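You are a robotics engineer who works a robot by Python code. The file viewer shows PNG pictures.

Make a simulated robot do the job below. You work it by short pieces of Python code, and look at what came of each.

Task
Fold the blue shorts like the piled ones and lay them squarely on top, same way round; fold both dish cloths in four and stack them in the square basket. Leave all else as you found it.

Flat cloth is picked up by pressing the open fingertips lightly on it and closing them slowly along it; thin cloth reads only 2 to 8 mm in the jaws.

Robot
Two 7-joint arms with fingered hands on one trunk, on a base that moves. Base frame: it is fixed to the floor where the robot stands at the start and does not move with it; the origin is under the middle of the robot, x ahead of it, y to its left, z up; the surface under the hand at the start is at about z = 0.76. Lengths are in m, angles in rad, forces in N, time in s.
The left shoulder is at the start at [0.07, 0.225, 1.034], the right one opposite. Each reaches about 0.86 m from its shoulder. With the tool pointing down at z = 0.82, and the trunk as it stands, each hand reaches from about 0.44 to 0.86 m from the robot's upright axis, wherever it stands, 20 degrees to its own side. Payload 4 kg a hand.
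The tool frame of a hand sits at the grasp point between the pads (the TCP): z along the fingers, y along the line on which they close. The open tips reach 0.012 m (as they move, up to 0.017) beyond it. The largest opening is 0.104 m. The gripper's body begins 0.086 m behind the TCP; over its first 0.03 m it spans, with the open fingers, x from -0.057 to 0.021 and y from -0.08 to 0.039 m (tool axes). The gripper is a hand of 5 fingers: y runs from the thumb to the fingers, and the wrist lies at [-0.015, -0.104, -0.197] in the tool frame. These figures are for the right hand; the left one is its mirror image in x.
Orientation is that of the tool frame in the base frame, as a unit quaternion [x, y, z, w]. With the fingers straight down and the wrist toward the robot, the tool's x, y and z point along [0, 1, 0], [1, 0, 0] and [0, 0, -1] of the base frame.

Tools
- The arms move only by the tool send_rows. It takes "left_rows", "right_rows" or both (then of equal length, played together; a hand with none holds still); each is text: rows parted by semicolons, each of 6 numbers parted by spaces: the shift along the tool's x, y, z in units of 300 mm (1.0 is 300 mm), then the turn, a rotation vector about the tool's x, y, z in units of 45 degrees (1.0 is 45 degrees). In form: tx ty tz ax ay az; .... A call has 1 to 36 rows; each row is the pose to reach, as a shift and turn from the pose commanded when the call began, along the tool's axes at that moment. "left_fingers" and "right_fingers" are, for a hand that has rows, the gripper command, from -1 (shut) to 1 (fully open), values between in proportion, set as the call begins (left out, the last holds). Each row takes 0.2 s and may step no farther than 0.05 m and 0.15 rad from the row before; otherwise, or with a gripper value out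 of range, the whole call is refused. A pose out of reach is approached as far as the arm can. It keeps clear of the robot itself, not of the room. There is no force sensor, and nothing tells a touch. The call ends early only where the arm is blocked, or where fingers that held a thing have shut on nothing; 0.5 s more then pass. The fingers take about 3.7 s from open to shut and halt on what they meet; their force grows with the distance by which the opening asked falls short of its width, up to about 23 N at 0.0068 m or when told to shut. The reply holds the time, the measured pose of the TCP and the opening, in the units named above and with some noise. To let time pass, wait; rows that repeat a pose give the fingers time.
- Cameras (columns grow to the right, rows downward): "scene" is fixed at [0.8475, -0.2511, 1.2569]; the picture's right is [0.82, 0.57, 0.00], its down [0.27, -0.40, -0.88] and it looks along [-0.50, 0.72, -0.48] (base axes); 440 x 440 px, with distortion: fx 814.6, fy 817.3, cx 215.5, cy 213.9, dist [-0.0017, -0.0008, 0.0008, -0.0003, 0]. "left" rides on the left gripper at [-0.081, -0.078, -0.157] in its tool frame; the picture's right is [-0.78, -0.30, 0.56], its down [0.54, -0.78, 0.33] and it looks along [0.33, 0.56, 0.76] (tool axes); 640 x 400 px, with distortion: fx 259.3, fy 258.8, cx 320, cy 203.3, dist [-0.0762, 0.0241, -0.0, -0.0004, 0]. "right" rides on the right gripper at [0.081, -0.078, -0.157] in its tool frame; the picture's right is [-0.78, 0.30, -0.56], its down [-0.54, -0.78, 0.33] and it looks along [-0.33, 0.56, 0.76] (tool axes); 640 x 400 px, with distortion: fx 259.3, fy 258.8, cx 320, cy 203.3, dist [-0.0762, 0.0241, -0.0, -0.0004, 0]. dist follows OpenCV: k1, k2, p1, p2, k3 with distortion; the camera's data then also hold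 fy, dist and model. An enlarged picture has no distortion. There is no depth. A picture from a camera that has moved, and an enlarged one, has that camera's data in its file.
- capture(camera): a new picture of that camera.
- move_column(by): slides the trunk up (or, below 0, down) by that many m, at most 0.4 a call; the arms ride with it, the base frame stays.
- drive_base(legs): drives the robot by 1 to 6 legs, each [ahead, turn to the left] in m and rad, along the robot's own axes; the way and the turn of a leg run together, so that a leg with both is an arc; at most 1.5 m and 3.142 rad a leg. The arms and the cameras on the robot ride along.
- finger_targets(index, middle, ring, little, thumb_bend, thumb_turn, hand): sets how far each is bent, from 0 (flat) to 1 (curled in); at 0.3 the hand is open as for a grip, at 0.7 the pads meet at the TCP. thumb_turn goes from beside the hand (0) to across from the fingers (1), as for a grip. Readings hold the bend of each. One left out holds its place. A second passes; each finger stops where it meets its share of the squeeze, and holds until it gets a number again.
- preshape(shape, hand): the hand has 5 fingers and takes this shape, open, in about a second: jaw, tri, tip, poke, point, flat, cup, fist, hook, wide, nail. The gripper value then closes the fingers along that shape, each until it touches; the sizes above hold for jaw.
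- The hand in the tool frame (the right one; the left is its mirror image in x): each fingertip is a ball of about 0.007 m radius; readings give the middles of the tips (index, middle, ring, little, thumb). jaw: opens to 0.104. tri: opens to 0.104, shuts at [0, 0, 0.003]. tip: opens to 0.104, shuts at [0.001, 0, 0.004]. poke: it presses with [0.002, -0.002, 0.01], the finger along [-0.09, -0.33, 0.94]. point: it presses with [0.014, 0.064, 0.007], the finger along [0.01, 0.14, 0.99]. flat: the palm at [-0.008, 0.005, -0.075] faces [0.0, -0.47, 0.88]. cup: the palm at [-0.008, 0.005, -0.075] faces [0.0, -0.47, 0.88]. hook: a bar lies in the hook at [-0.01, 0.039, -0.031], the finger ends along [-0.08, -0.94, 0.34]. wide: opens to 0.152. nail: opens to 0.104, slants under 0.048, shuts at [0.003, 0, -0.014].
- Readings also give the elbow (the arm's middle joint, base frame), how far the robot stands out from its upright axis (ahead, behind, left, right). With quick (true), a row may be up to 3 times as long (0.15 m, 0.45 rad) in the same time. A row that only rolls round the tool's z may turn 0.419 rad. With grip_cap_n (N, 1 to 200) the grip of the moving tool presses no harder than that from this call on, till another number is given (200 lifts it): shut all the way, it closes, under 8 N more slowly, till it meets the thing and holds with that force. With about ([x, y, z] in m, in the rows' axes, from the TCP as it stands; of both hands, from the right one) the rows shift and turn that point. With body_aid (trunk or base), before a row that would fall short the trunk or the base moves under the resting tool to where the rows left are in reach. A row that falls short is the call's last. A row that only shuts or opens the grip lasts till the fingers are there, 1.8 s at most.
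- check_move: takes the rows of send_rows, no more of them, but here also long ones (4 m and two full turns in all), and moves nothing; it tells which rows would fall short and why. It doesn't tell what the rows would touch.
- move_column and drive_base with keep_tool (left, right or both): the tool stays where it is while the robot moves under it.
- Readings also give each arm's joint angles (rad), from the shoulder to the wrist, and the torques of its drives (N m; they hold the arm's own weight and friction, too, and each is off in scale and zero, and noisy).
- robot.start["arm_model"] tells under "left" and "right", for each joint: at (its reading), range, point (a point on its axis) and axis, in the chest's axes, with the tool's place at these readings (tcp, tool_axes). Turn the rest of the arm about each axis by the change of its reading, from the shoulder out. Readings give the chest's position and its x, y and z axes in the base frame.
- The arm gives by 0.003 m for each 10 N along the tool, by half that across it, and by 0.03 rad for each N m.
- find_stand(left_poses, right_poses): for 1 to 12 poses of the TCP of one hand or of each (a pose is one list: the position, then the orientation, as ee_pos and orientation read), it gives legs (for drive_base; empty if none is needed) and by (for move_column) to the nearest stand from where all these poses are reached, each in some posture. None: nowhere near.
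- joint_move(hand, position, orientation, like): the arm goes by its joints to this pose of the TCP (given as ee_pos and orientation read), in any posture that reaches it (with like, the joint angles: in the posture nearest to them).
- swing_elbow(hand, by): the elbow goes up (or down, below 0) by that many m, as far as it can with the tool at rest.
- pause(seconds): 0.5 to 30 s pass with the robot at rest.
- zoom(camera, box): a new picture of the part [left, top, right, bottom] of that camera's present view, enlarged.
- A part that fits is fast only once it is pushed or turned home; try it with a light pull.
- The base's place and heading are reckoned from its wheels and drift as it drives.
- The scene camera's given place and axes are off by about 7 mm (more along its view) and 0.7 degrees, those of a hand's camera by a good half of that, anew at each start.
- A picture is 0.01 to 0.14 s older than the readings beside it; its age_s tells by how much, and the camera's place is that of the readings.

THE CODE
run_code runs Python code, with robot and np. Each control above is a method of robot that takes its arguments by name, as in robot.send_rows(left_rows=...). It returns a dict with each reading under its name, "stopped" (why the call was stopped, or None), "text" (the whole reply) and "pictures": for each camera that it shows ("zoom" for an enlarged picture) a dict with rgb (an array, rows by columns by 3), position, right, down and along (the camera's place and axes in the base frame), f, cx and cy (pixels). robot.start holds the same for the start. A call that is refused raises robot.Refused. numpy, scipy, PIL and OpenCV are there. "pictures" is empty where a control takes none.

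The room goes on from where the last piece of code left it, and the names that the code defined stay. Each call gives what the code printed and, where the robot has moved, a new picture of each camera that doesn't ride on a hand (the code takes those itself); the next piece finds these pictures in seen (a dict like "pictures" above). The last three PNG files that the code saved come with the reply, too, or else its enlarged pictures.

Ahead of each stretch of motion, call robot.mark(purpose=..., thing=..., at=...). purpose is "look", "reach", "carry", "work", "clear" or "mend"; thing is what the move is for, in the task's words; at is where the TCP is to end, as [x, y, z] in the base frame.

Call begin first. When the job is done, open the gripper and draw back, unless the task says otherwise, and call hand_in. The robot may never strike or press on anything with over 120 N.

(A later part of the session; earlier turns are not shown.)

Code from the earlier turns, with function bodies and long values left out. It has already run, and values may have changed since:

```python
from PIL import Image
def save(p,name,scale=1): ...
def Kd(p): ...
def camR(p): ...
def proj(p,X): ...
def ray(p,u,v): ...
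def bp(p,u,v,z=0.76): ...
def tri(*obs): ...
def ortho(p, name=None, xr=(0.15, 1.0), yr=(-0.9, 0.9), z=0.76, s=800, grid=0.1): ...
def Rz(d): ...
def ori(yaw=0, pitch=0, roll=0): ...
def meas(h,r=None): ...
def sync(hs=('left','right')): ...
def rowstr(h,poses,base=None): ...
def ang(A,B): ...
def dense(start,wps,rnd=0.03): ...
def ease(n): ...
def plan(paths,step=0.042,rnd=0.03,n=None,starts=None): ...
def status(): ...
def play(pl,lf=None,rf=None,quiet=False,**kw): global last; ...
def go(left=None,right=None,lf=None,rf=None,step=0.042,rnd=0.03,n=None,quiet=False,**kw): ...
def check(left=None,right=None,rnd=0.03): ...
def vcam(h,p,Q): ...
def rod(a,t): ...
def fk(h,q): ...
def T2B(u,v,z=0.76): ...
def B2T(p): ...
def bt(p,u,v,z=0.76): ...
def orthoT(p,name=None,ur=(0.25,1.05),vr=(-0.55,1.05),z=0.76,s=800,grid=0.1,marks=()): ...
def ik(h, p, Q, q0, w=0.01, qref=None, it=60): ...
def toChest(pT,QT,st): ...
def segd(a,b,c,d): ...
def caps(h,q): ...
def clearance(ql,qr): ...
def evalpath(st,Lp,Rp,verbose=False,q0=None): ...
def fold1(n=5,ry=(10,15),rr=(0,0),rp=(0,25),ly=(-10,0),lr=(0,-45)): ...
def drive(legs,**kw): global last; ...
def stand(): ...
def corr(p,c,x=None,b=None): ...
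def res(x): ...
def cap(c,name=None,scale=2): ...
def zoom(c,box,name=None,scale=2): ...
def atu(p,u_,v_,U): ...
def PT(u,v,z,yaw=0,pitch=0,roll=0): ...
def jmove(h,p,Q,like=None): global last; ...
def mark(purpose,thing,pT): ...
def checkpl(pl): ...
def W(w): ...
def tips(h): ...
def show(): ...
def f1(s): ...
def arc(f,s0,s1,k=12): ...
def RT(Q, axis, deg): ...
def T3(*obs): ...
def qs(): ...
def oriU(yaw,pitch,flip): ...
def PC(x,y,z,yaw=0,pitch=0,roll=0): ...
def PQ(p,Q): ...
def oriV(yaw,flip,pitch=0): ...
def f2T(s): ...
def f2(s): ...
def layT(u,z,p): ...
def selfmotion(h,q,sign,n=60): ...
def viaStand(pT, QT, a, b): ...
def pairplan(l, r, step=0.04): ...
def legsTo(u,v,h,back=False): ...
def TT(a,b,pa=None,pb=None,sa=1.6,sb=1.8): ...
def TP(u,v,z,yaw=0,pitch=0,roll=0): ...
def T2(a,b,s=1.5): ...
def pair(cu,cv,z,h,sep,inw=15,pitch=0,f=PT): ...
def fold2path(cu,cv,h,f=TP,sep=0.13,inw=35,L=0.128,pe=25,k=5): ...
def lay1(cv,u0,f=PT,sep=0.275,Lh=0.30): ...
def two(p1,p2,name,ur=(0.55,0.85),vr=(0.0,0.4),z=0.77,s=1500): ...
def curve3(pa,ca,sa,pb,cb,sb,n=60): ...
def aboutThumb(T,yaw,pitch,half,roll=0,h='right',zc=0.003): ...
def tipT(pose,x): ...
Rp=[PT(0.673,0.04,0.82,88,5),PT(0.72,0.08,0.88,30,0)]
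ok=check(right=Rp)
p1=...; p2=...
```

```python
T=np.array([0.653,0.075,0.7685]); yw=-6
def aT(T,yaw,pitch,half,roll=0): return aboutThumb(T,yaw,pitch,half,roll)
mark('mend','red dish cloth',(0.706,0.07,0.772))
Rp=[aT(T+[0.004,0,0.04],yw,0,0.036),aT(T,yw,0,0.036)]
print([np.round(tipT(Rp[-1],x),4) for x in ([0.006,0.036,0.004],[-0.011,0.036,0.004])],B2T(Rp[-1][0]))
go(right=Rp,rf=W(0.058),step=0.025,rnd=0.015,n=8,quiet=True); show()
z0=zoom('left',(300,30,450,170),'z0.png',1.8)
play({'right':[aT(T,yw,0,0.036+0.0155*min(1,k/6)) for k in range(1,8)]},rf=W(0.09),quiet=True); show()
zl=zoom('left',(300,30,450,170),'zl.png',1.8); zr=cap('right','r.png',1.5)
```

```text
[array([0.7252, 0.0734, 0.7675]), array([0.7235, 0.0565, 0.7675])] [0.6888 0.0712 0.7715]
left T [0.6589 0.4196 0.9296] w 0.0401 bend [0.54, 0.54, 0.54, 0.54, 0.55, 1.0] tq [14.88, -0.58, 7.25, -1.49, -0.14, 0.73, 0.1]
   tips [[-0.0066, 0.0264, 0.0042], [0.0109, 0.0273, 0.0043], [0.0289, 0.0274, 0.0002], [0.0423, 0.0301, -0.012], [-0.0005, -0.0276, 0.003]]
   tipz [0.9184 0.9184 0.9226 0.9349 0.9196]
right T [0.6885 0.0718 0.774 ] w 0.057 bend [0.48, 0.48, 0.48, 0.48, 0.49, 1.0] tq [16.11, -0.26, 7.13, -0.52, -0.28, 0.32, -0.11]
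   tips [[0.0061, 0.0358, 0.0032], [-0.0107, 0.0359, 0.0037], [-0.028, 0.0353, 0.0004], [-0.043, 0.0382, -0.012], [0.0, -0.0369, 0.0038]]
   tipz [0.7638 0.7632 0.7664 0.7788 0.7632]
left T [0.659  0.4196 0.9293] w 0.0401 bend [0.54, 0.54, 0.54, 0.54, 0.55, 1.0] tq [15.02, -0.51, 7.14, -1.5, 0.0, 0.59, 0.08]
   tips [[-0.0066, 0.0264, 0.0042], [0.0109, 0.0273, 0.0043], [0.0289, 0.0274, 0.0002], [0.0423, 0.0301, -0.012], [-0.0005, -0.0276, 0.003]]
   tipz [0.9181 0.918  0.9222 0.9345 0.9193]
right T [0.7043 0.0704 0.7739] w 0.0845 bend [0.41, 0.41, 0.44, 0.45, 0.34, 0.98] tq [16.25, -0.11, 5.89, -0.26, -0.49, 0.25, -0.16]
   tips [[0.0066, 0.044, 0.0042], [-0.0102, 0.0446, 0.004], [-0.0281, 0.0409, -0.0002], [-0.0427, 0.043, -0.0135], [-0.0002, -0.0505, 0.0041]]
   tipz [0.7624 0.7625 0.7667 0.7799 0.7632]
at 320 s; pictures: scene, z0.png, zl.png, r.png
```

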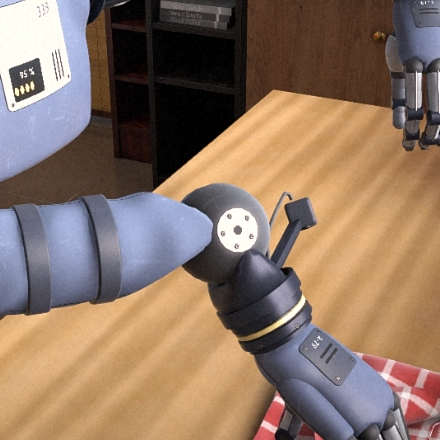

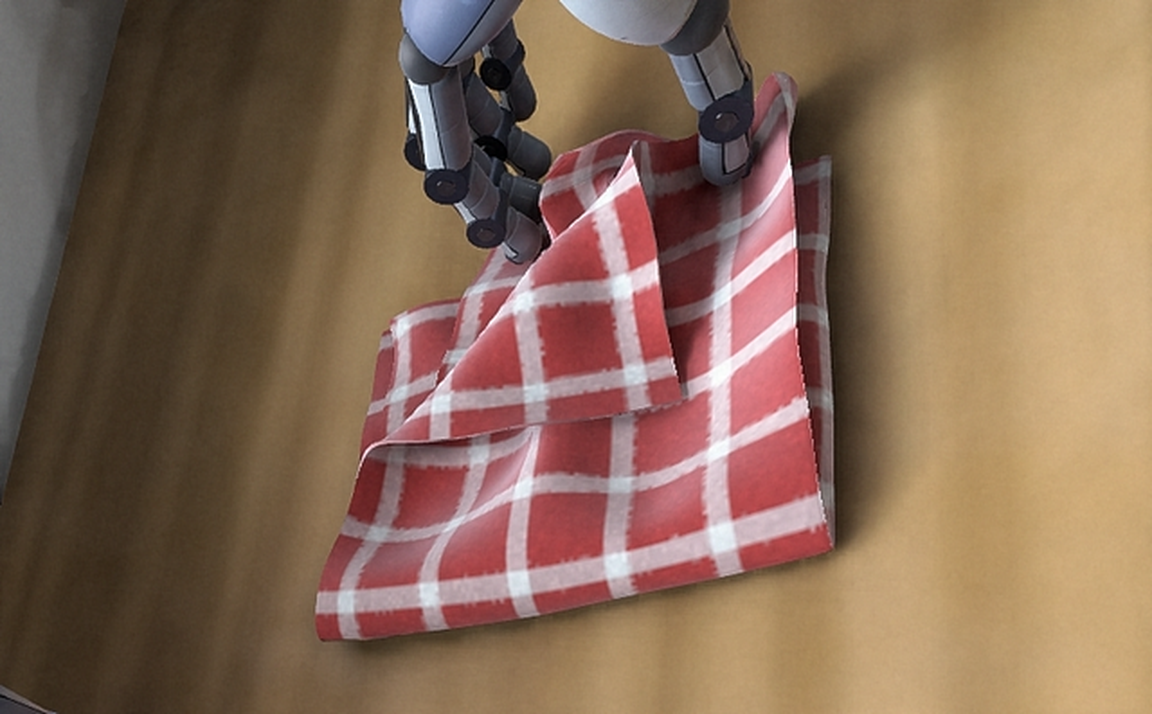

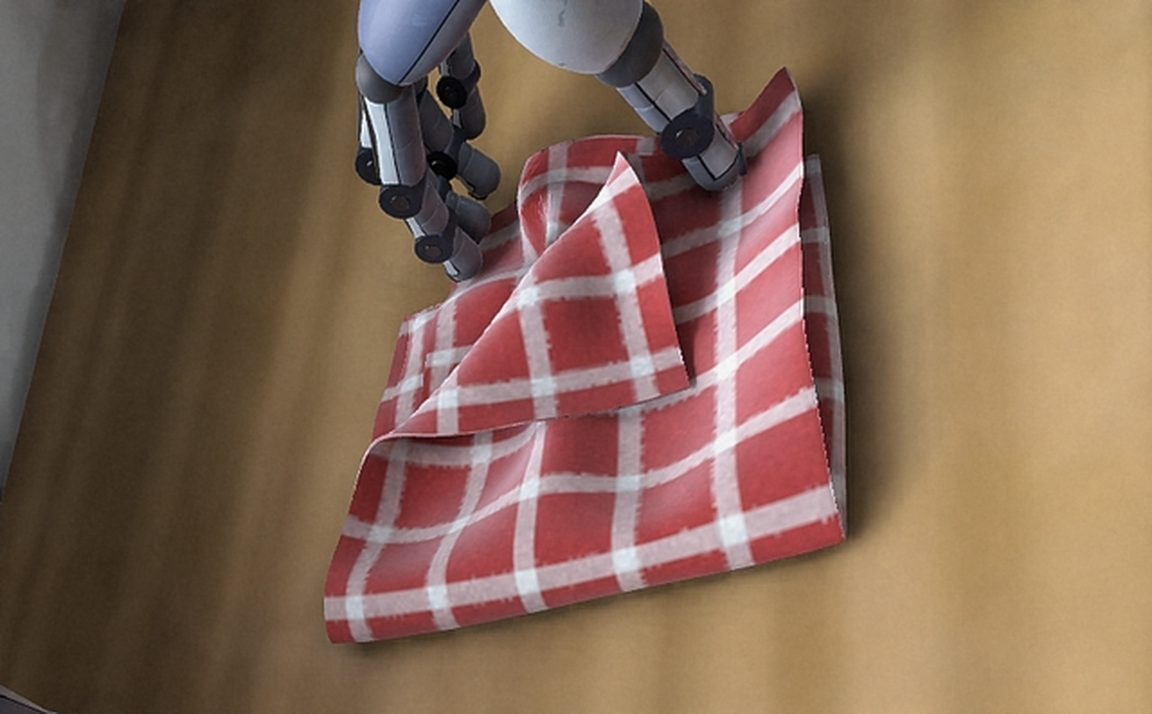

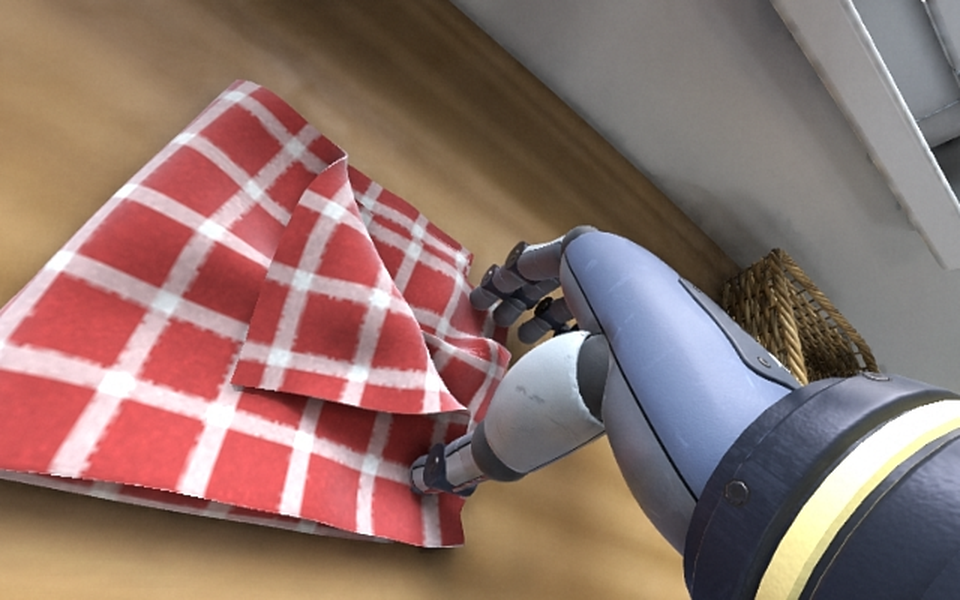

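```python
mark('mend','red dish cloth',(0.714,0.07,0.775))
play({'right':[PT(0.7045+0.010*k/3,0.070,0.7735+0.0008*k/3,yw,-2*k/3) for k in (1,2,3)]},quiet=True); show()
mark('mend','red dish cloth',(0.68,0.11,0.805))
T2_=np.array([0.646,0.122,0.779])
Rp=[PT(0.714,0.072,0.805,yw,3),aT(T2_+[0,-0.01,0.025],-20,25,0.051),aT(T2_,-25,30,0.051)]
ok=check(right=Rp,rnd=0.01)
if 'every row is in reach' in ok['text']:
    go(right=Rp,step=0.025,rnd=0.01,quiet=True); show(); print(tips('right'))
    zl=zoom('left',(300,30,450,170),'zl.png',1.8); zr=cap('right','r.png',1.5); zs=zoom('scene',(270,320,440,440),'zs.png',2)
```

```text
left T [0.6594 0.4194 0.9292] w 0.0401 bend [0.54, 0.54, 0.54, 0.54, 0.55, 1.0] tq [15.04, -0.52, 6.97, -1.59, -0.04, 0.66, 0.09]
   tips [[-0.0066, 0.0264, 0.0042], [0.0109, 0.0273, 0.0043], [0.0289, 0.0274, 0.0002], [0.0423, 0.0301, -0.012], [-0.0005, -0.0276, 0.003]]
   tipz [0.918  0.9179 0.9221 0.9344 0.9192]
right T [0.7148 0.07   0.7742] w 0.0797 bend [0.41, 0.43, 0.46, 0.46, 0.37, 0.98] tq [20.13, 1.17, 8.07, -0.16, -0.61, 0.44, 0.1]
   tips [[0.0066, 0.044, 0.0042], [-0.011, 0.043, 0.0041], [-0.0289, 0.0393, 0.0003], [-0.0421, 0.0408, -0.0115], [-0.0009, -0.0507, 0.0032]]
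   tipz [0.7614 0.7616 0.7655 0.7773 0.7658]
every row is in reach
right fingertips at the last pose, as now bent (base frame): [[0.701, 0.204, 0.825], [0.695, 0.188, 0.824], [0.685, 0.173, 0.826], [0.676, 0.161, 0.837], [0.62, 0.221, 0.778]]
left T [0.6594 0.4192 0.9292] w 0.0401 bend [0.54, 0.54, 0.54, 0.54, 0.55, 1.0] tq [14.76, -0.28, 7.2, -1.62, -0.04, 0.66, 0.12]
   tips [[-0.0066, 0.0264, 0.0042], [0.0109, 0.0273, 0.0043], [0.0289, 0.0274, 0.0002], [0.0423, 0.0301, -0.012], [-0.0005, -0.0276, 0.003]]
   tipz [0.918  0.9179 0.9221 0.9344 0.9192]
right T [0.685  0.104  0.8066] w 0.0894 bend [0.35, 0.36, 0.35, 0.39, 0.36, 0.98] tq [17.83, 0.4, 8.1, 0.7, -1.13, -0.29, 0.07]
   tips [[0.0061, 0.0514, 0.0043], [-0.0109, 0.0519, 0.0045], [-0.0274, 0.0523, -0.0002], [-0.042, 0.049, -0.0145], [-0.0001, -0.0535, 0.003]]
   tipz [0.8215 0.8216 0.8258 0.8365 0.7703]
[[0.7299 0.0896 0.8285]
 [0.7231 0.074  0.8286]
 [0.7143 0.0599 0.8328]
 [0.699  0.0509 0.8435]
 [0.6444 0.123  0.7773]]
at 323 s; pictures: scene, zl.png, r.png, zs.png
```

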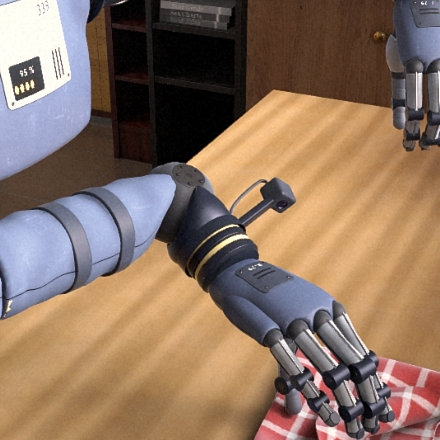

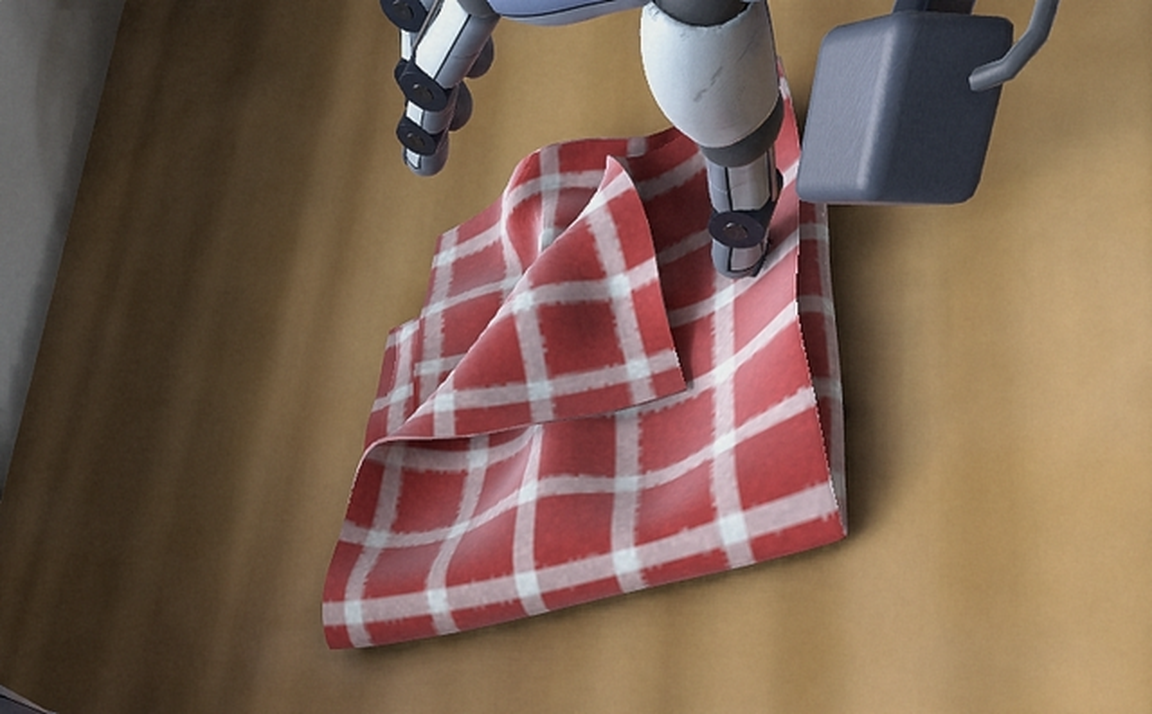

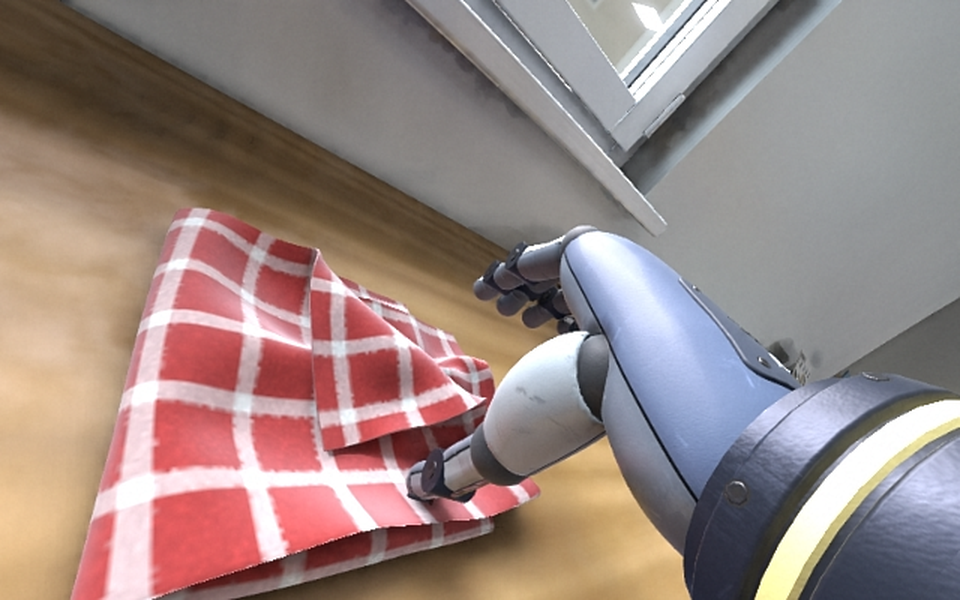

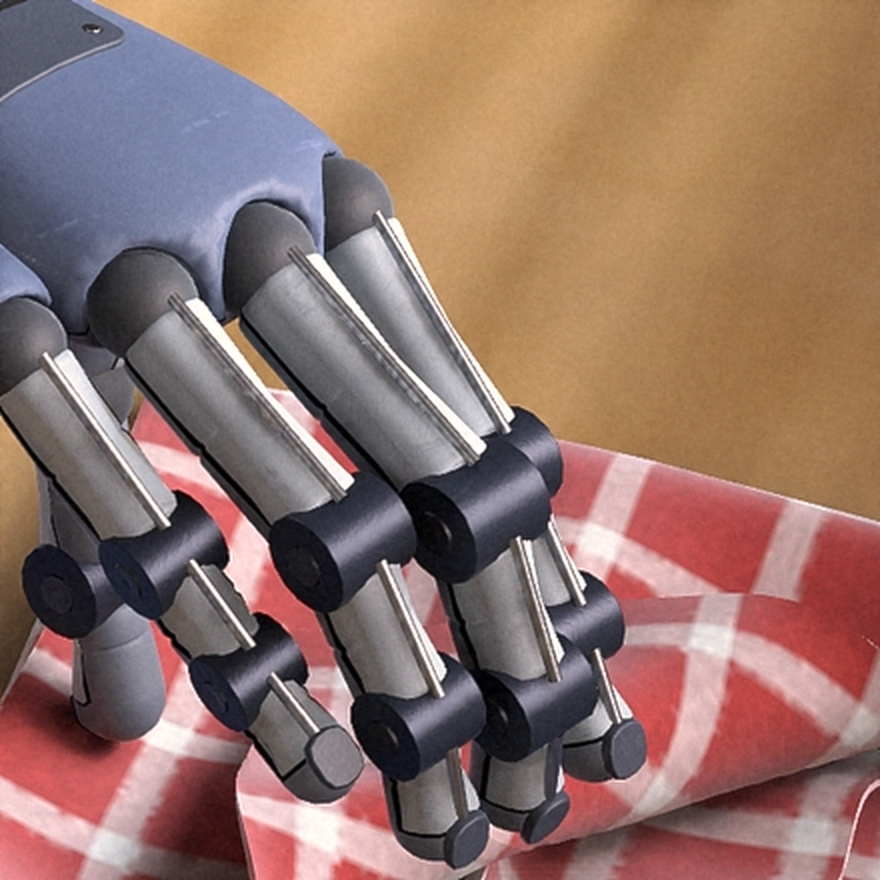

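```python
mark('mend','red dish cloth',(0.82,0.04,0.81))
pts=[(0.672,0.128,0.778),(0.698,0.130,0.787),(0.728,0.115,0.795),(0.755,0.09,0.787),(0.775,0.068,0.780),(0.795,0.05,0.778)]
Rp=[aT(np.array(p),-25-2*i,30,0.051) for i,p in enumerate(pts)]
ok=check(right=Rp,rnd=0.008)
if 'every row is in reach' in ok['text']:
    go(right=Rp,step=0.02,rnd=0.008,quiet=True)
    zl=zoom('left',(300,30,450,170),'zl.png',1.8); zr=cap('right','r.png',1.5); two(zl,zr,'o.png',(0.58,0.83),(0.02,0.30),0.772,2200)
```

```text
every row is in reach
right fingertips at the last pose, as now bent (base frame): [[0.861, 0.139, 0.828], [0.854, 0.123, 0.828], [0.844, 0.109, 0.831], [0.829, 0.101, 0.843], [0.776, 0.174, 0.776]]
at 326 s; pictures: scene, zl.png, r.png, o.png
```

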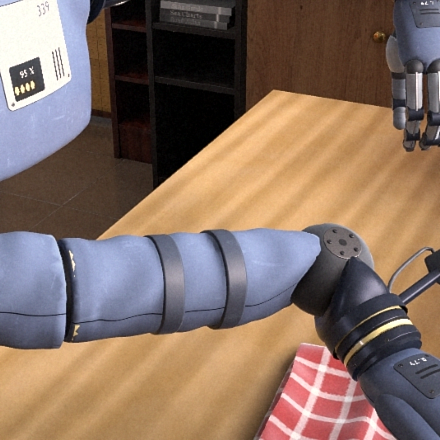

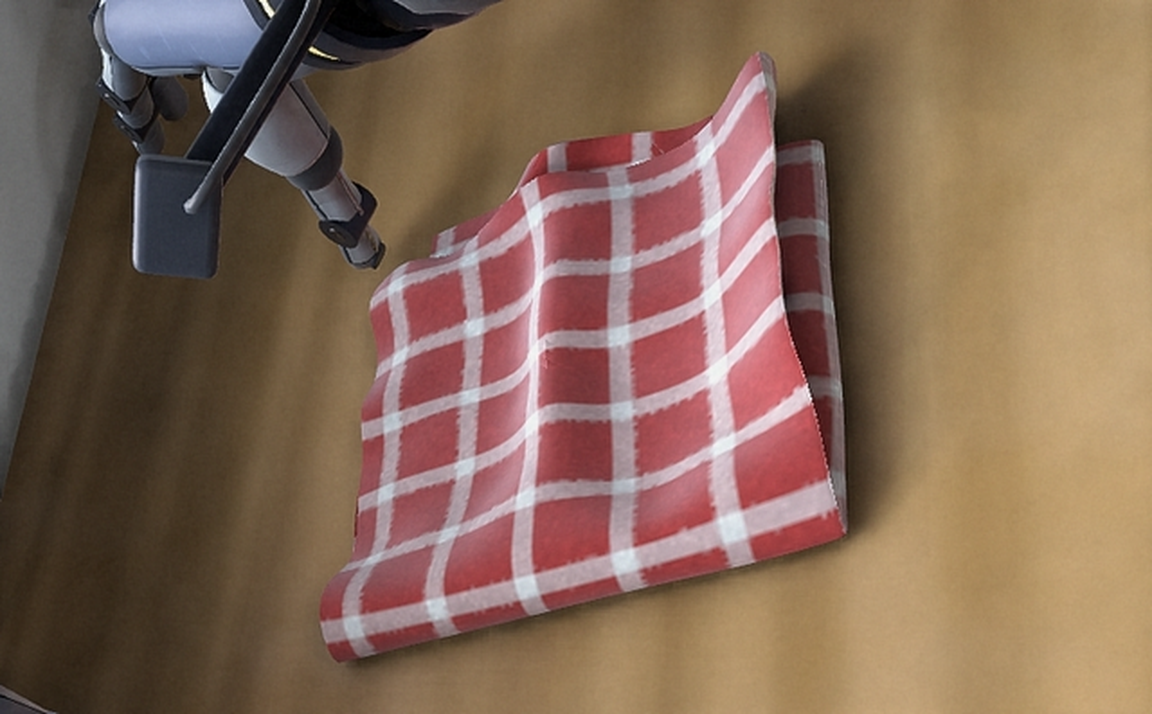

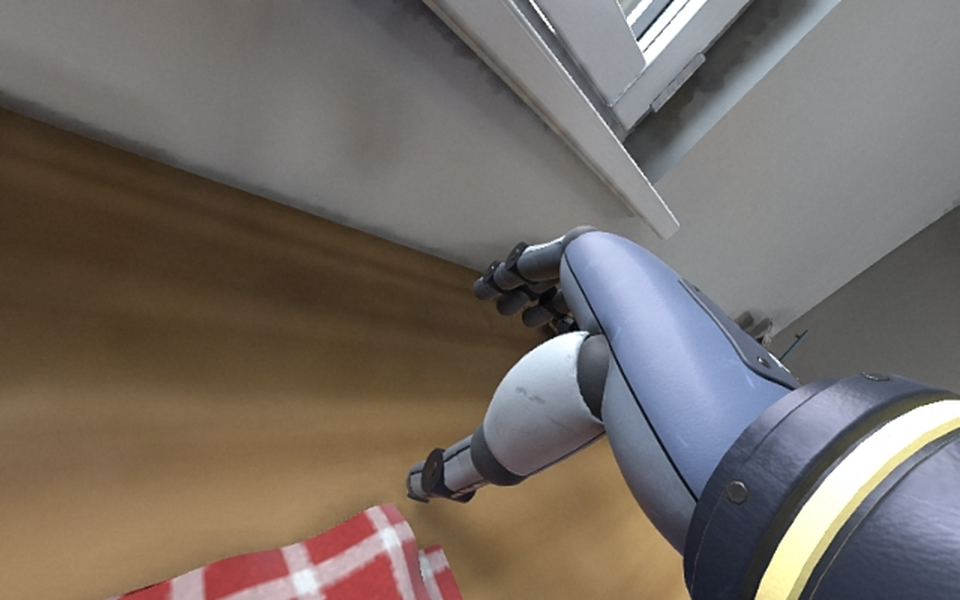

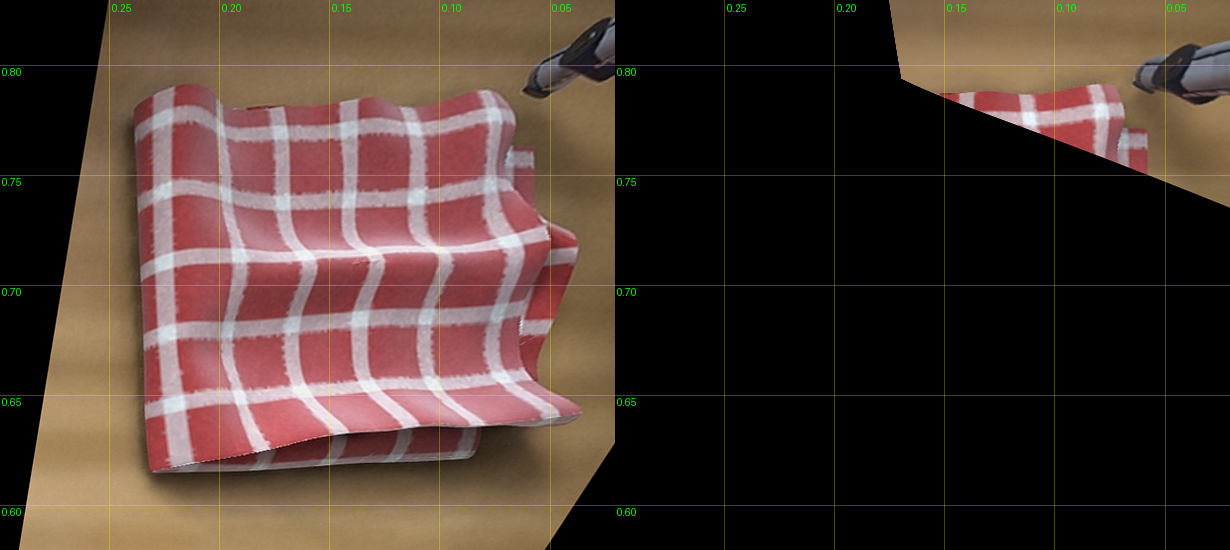

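```python
s0=stand(); s1=(s0[0],s0[1],28,s0[3])
Lv=viaStand(*TP(0.62,0.76,0.95,5),s0,s1); Rv=viaStand(*TP(0.78,0.50,0.96,55),s0,s1); print(Lv[0],Rv[0])
mark('reach','yellow dish cloth',(0.62,0.76,0.95))
Lp=[PQ(*Lv)]; Rp=[PT(0.825,0.04,0.87,-25,25),PQ(*Rv)]
ok=check(left=Lp,right=Rp)
if 'every row is in reach' in ok['text']:
    if not go(left=Lp,right=Rp,rf=W(0.038),lf=W(0.038)): go(left=Lp,right=Rp[1:])
    q1=cap('left',None); q2=cap('right',None)
    drive([[0,np.radians(28-s0[2])]])
    p1=cap('left','l.png',1.5); p2=cap('right','r.png',1.5); two(p1,p2,'o.png',(0.62,0.97),(0.52,0.92),0.78,1500)
```

```text
[0.7589 0.466  0.95  ] [0.7747 0.1612 0.96  ]
every row is in reach
left fingertips at the last pose, as now bent (base frame): [[0.703, 0.565, 0.945], [0.707, 0.582, 0.945], [0.712, 0.598, 0.949], [0.718, 0.612, 0.961], [0.651, 0.585, 0.947]]
right fingertips at the last pose, as now bent (base frame): [[0.78, 0.314, 0.955], [0.79, 0.3, 0.955], [0.8, 0.286, 0.959], [0.805, 0.273, 0.974], [0.698, 0.249, 0.956]]
left [0.6786 0.578  0.9499] err mm [ 0.9  0.2 -0.1] ang 0.003 w 0.0384 q [1.93, 0.623, -1.759, 1.48, 1.559, -1.044, 0.506] elb [0.33, 0.801, 1.126]
right [0.7413 0.2789 0.9598] err mm [ 0.9 -0.2 -0.2] ang 0.002 w 0.0372 q [1.684, 0.667, -1.358, 1.365, 1.449, -1.236, 0.244] elb [0.455, -0.005, 1.066]
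t 328.8 base [0.0616, 0.3528, 0.144] chest [0.0598, 0.3546, 1.0313] stopped None
left [0.4936 0.8481 0.9492] err mm [0. 0. 0.] ang 0.000 w 0.0384 q [1.929, 0.627, -1.759, 1.485, 1.555, -1.042, 0.51] elb [0.081, 0.876, 1.1249]
right [0.6932 0.6173 0.9593] err mm [0. 0. 0.] ang 0.000 w 0.0372 q [1.682, 0.667, -1.358, 1.367, 1.447, -1.236, 0.246] elb [0.58, 0.231, 1.066]
t 330.8 base [0.057, 0.354, 0.647] chest [0.0602, 0.3542, 1.0313] stopped None
stand (np.float64(0.1143), np.float64(0.3406), np.float64(28.17), np.float64(-0.0022))
at 331 s; pictures: scene, l.png, r.png, o.png
```

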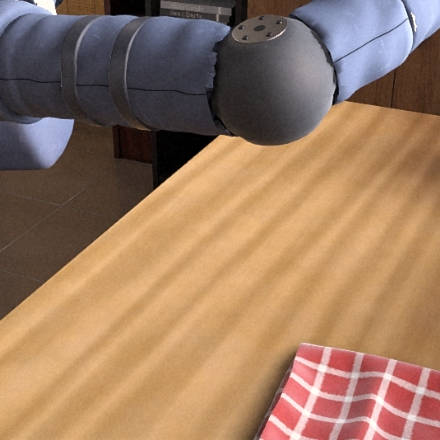

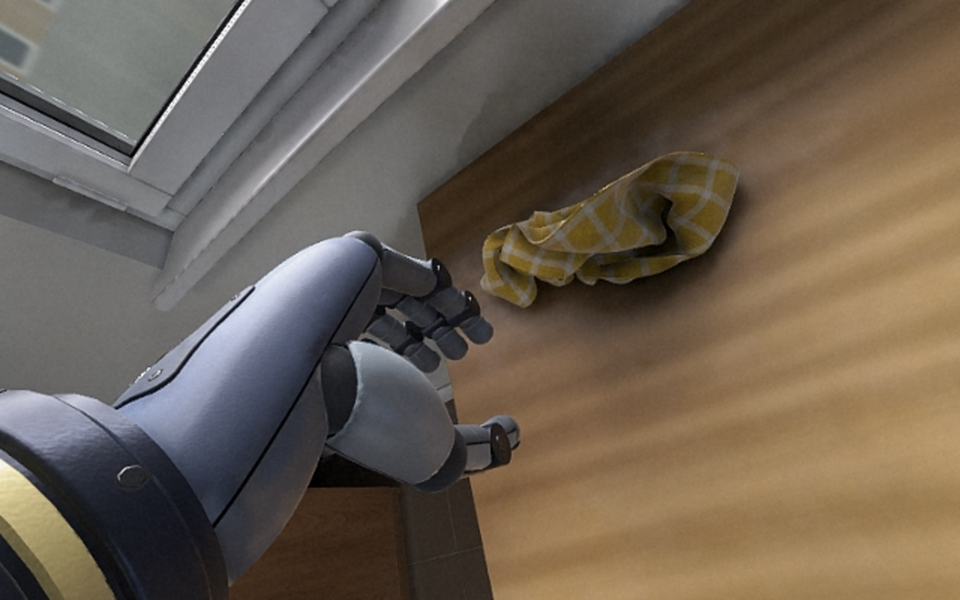

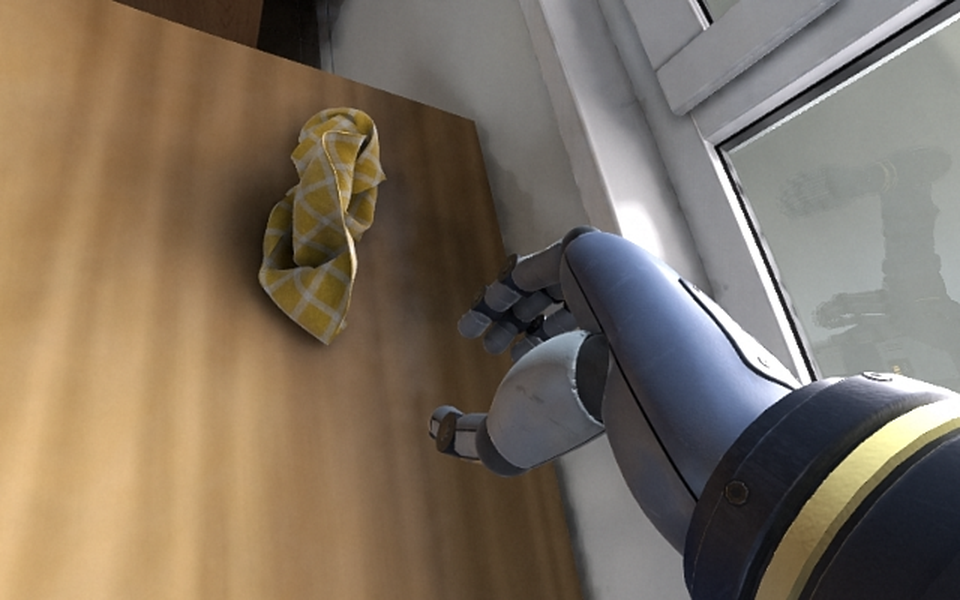

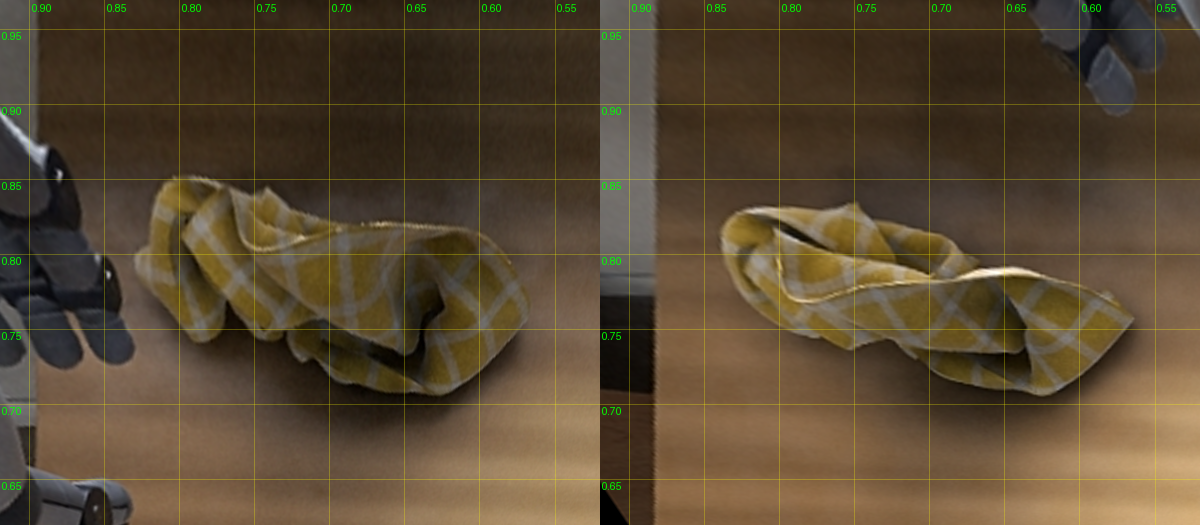

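```python
def bright(p,name,s,g=1.7):
    I=Image.fromarray(np.clip(255*(p['rgb']/255.0*g)**0.9,0,255).astype(np.uint8)); I=I.resize((int(I.size[0]*s),int(I.size[1]*s)),Image.LANCZOS); I.save(name)
zl=zoom('left',(310,90,505,215)); bright(zl,'zl.png',2,2.0)
zr1=zoom('right',(155,62,285,155)); bright(zr1,'zr1.png',1.8)
zr2=zoom('right',(145,145,275,240)); bright(zr2,'zr2.png',1.8)
```

```text
at 331 s; pictures: zl.png, zr1.png, zr2.png
```

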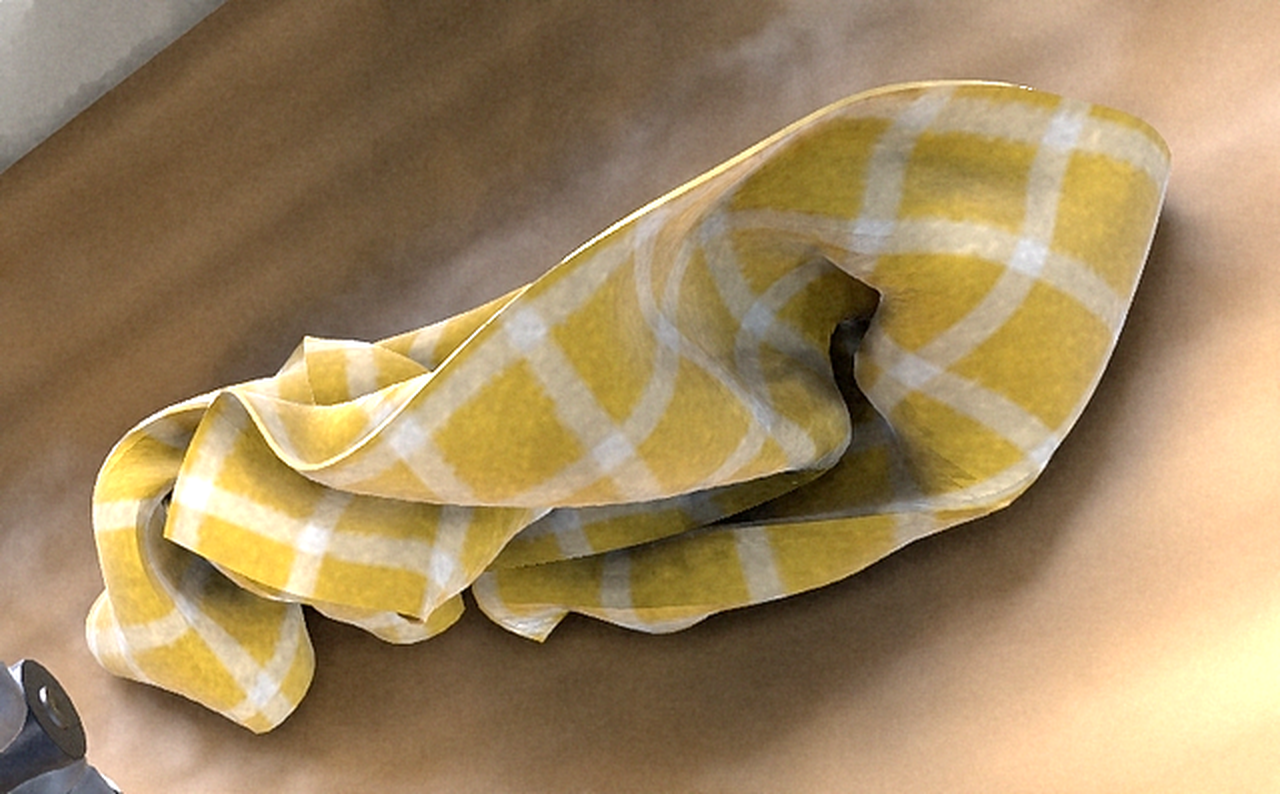

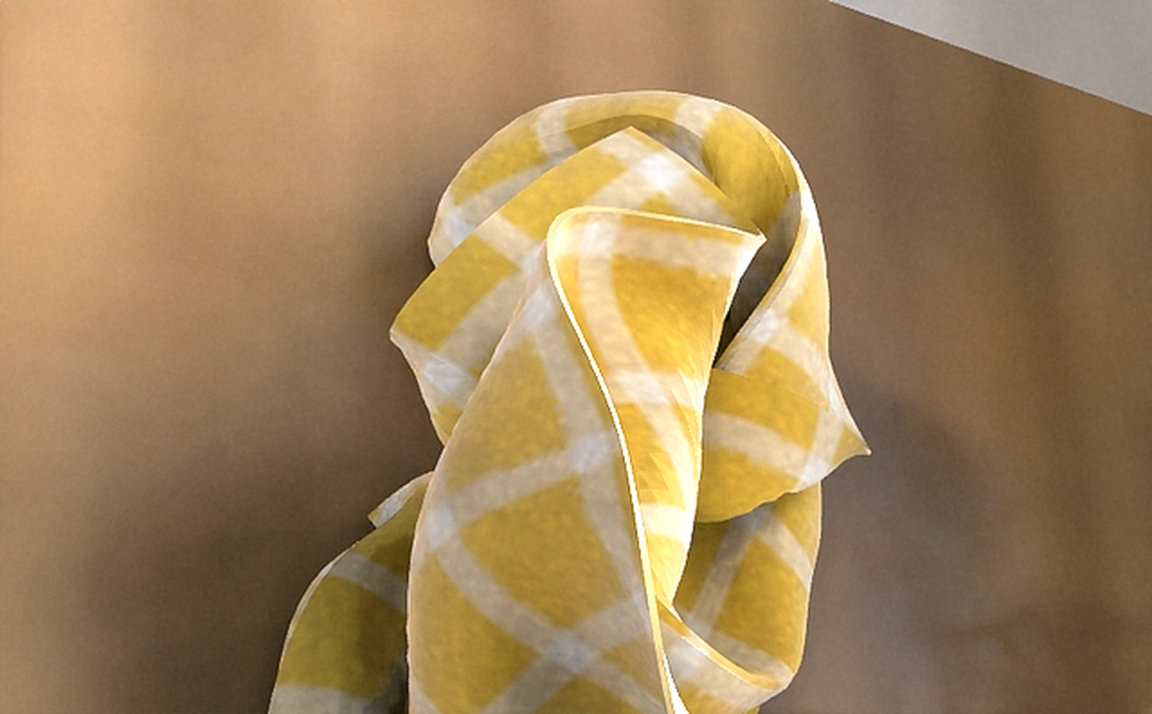

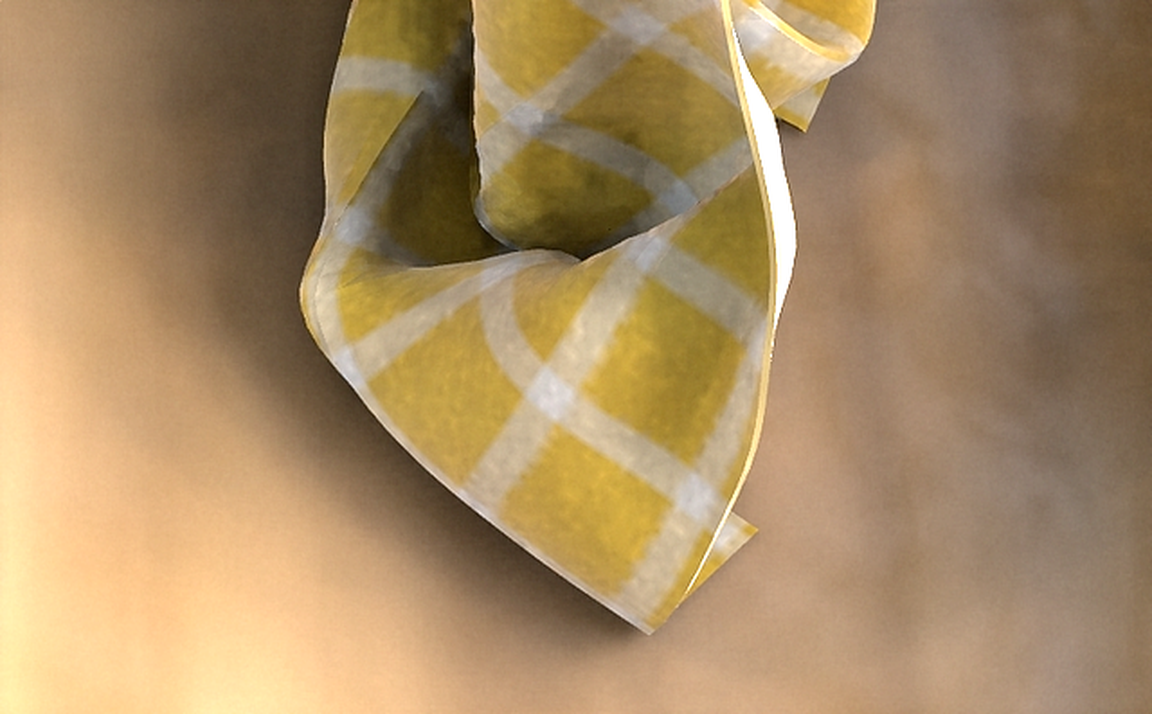

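```python
for nm,a,b in [('B',(165,537),(630,128)),('Bx',(197,493),(655,172)),('kink',(225,392),(765,238)),('x2',(313,540),(537,255)),('hem2',(298,594),(478,228)),('hem3',(420,617),(390,333)),('loop',(310,468),(556,225)),('t1',(405,440),(543,310)),('t2',(525,328),(590,455)),('rear',(305,338),(868,452))]:
    print(nm,T3((zl,a[0]/2,a[1]/2),(zr1,b[0]/1.8,b[1]/1.8)))
print('end',T3((zl,1168/2,160/2),(zr2,652/1.8,635/1.8)),'A',bt(zr2,757/1.8,530/1.8,0.764),'C?',bt(zr2,806/1.8,130/1.8,0.764))
curve3(zl,[(95,500),(130,435),(200,397),(90,630),(262,730)],2,zr1,[(430,245),(450,185),(500,135),(560,97),(640,90),(720,100),(790,150),(820,220),(830,340)],1.8)
z3=zoom('left',(312,135,402,212)); bright(z3,'zl.png',1.8,2.0)
```

```text
B (array([0.7755, 0.7812, 0.8219]), np.float64(0.001))
Bx (array([0.7782, 0.7685, 0.8258]), np.float64(0.0013))
kink (array([0.7952, 0.7522, 0.8325]), np.float64(0.0004))
x2 (array([0.7569, 0.7495, 0.8163]), np.float64(0.0009))
hem2 (array([0.7489, 0.7583, 0.8107]), np.float64(0.0018))
hem3 (array([0.7337, 0.7367, 0.8016]), np.float64(0.0013))
loop (array([0.7548, 0.7371, 0.8402]), np.float64(0.0022))
t1 (array([0.7504, 0.7176, 0.8392]), np.float64(0.0009))
t2 (array([0.7547, 0.6862, 0.8441]), np.float64(0.0014))
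rear (array([0.83 , 0.738, 0.794]), np.float64(0.0011))
end (array([0.7611, 0.5656, 0.7734]), np.float64(0.0012)) A [0.7837 0.5868 0.764 ] C? [0.8028 0.6749 0.764 ]
(95, 500) [797. 167.] [0.8201 0.8076 0.7976] 0.0001
(130, 435) [788. 148.] [0.8039 0.7797 0.829 ] 0.0001
(200, 397) [689.  96.] [0.7706 0.7489 0.8633] 0.0001
(90, 630) [635.  90.] [0.7878 0.8226 0.7909] 0.0001
(262, 730) [435. 229.] [0.7506 0.795  0.7647] 0.0001
at 331 s; pictures: zl.png
```

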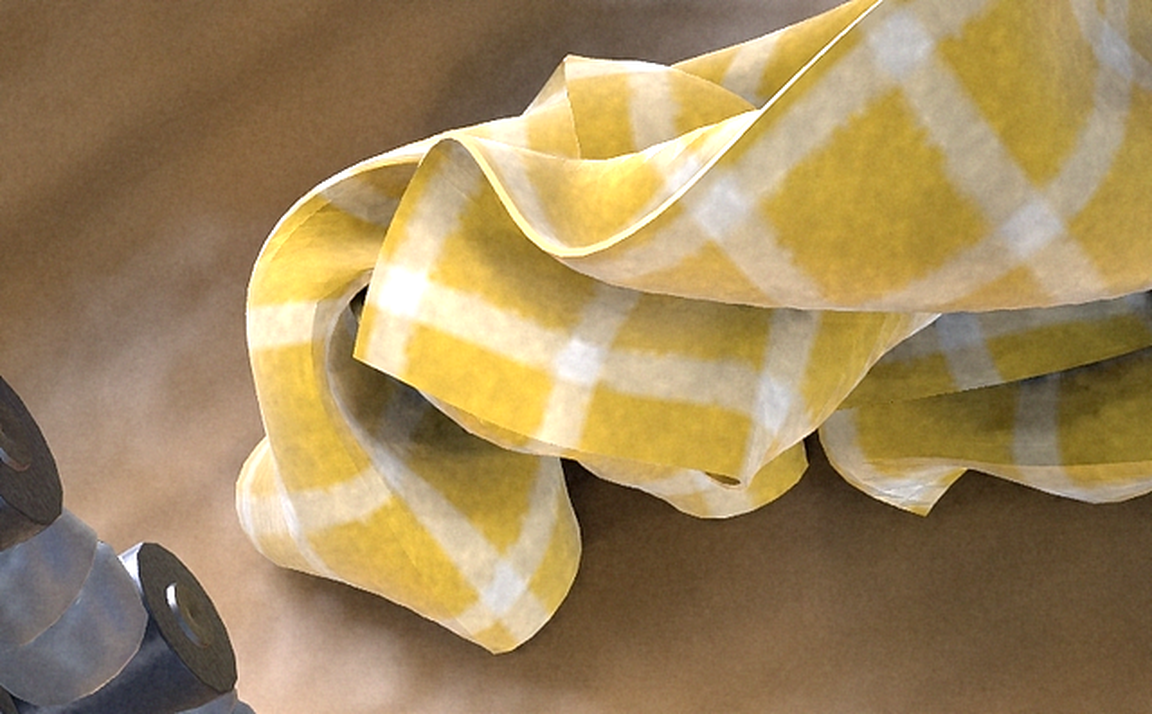

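```python
G=np.array([0.773,0.764,0.823]); yw=-27; d=np.array([np.cos(np.radians(yw)),np.sin(np.radians(yw)),0])
print(evalpath(stand(),[TP(*(G-0.05*d+[0,0,0.004]),yw,45),TP(*G,yw,45)],[TP(0.78,0.50,0.96,55)]*2,True,qs()))
Lp=[PT(*(G-0.09*d+[0,0,0.04]),yw+5,35),PT(*(G-0.035*d+[0,0,0.001]),yw,45)]
ok=check(left=Lp+[PT(*G,yw,45)])
if 'every row is in reach' in ok['text']:
    mark('reach','yellow dish cloth',G)
    go(left=Lp,lf=W(0.03),step=0.035)
    zl=zoom('left',(270,130,470,320)); bright(zl,'zl.png',1.8,1.8)
    zr=zoom('right',(130,40,290,160)); bright(zr,'zr.png',1.8,1.6); print(tips('left'))
```

```text
[ 0.97  0.37 -0.59  0.91  1.94 -0.81 -1.26] [ 1.68  0.67 -1.36  1.37  1.45 -1.24  0.25] 0.000 0.000 clr 0.274 0.282
[ 1.05  0.17 -0.42  0.66  1.78 -0.87 -1.35] [ 1.68  0.67 -1.36  1.37  1.45 -1.24  0.25] 0.000 0.000 clr 0.249 0.261
[0.    0.249 0.261 0.661]
every row is in reach
left fingertips at the last pose, as now bent (base frame): [[0.663, 0.862, 0.838], [0.669, 0.879, 0.838], [0.672, 0.895, 0.842], [0.67, 0.912, 0.852], [0.629, 0.88, 0.802]]
left [0.6117 0.8857 0.8234] err mm [-0.5  0.4 -0.6] ang 0.003 w 0.0298 q [1.084, 0.41, -0.906, 0.843, 2.285, -0.702, -1.388] elb [0.13, 0.838, 0.897]
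right [0.6928 0.6177 0.9596] err mm [-0.4  0.4  0.3] ang 0.000 w 0.0372 q [1.682, 0.667, -1.356, 1.367, 1.447, -1.236, 0.248] elb [0.58, 0.231, 1.066]
t 333.4 base [0.057, 0.354, 0.647] chest [0.0597, 0.3547, 1.0313] stopped None
[[0.7552 0.7662 0.8358]
 [0.7628 0.7823 0.8367]
 [0.7683 0.7984 0.8396]
 [0.7689 0.8149 0.8497]
 [0.7289 0.7861 0.8052]]
at 333 s; pictures: scene, zl.png, zr.png
```

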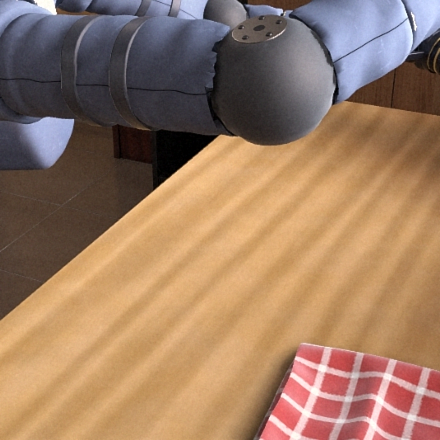

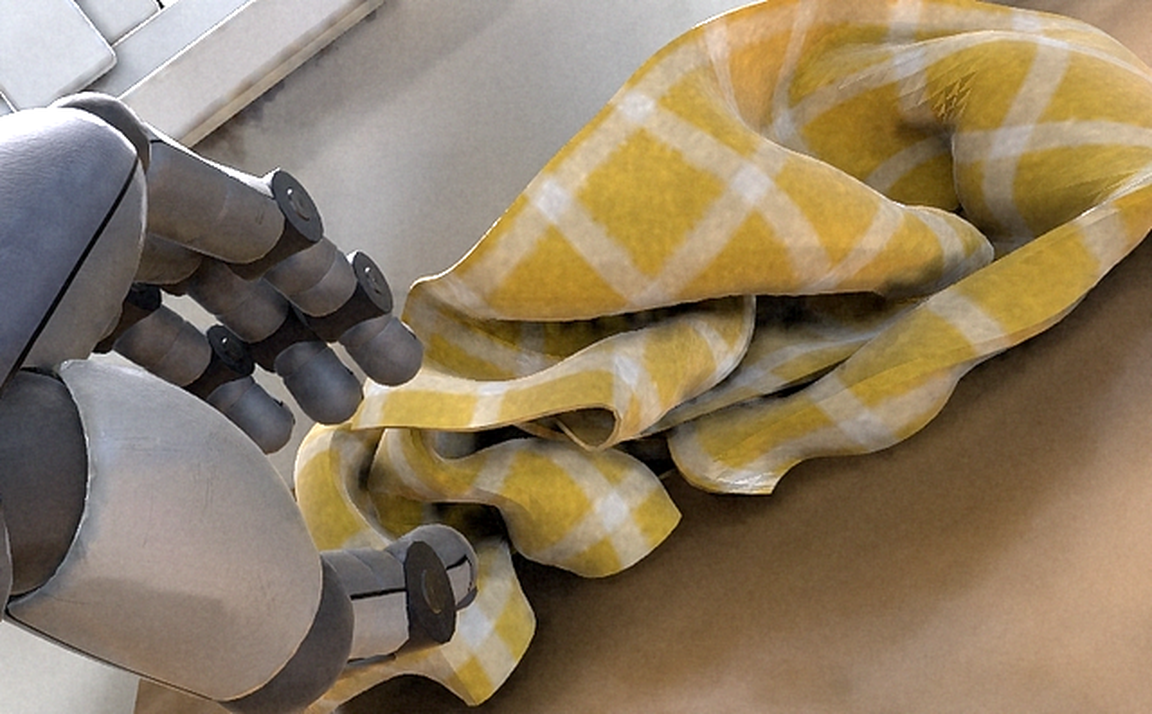

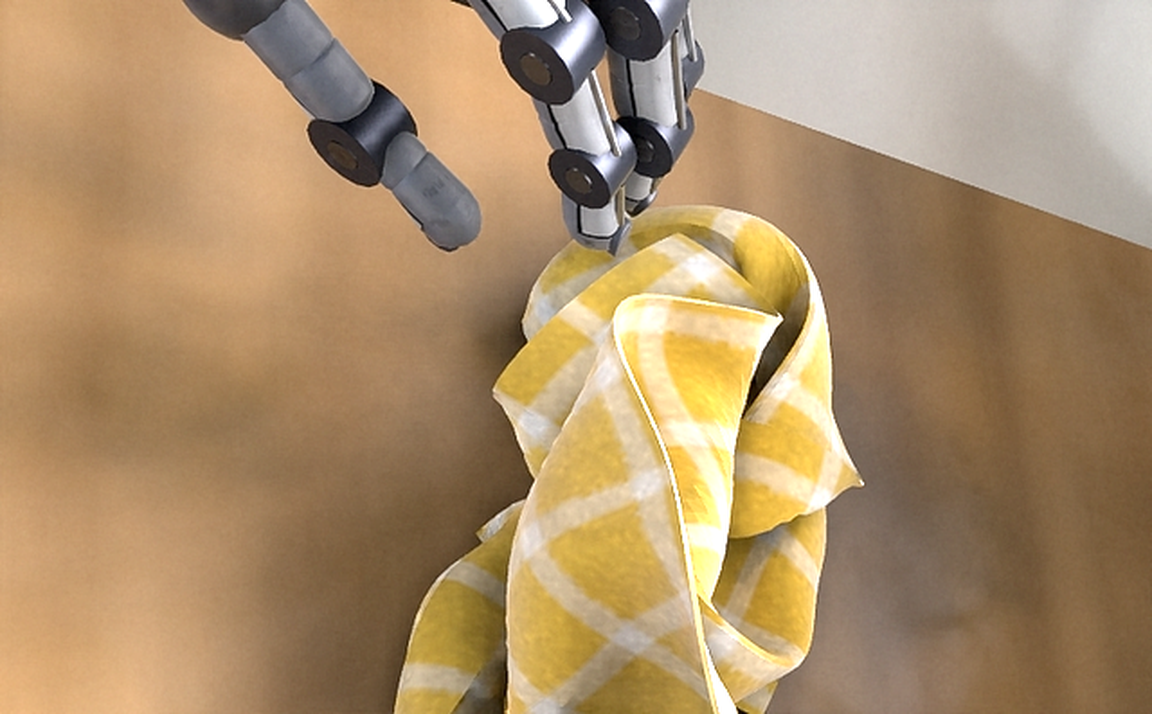

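```python
G2=G+[0,0.001,0.003]
go(left=[PT(*G2,yw,45)],step=0.015,quiet=True)
zl=zoom('left',(270,150,430,310)); bright(zl,'zl.png',1.8,1.8)
zr=zoom('right',(130,40,290,160)); bright(zr,'zr.png',1.8,1.6); print(tips('left'))
```

```text
[[0.7867 0.7513 0.8378]
 [0.7944 0.7674 0.8386]
 [0.7998 0.7836 0.8415]
 [0.8005 0.8    0.8517]
 [0.7603 0.7713 0.8072]]
at 335 s; pictures: scene, zl.png, zr.png
```

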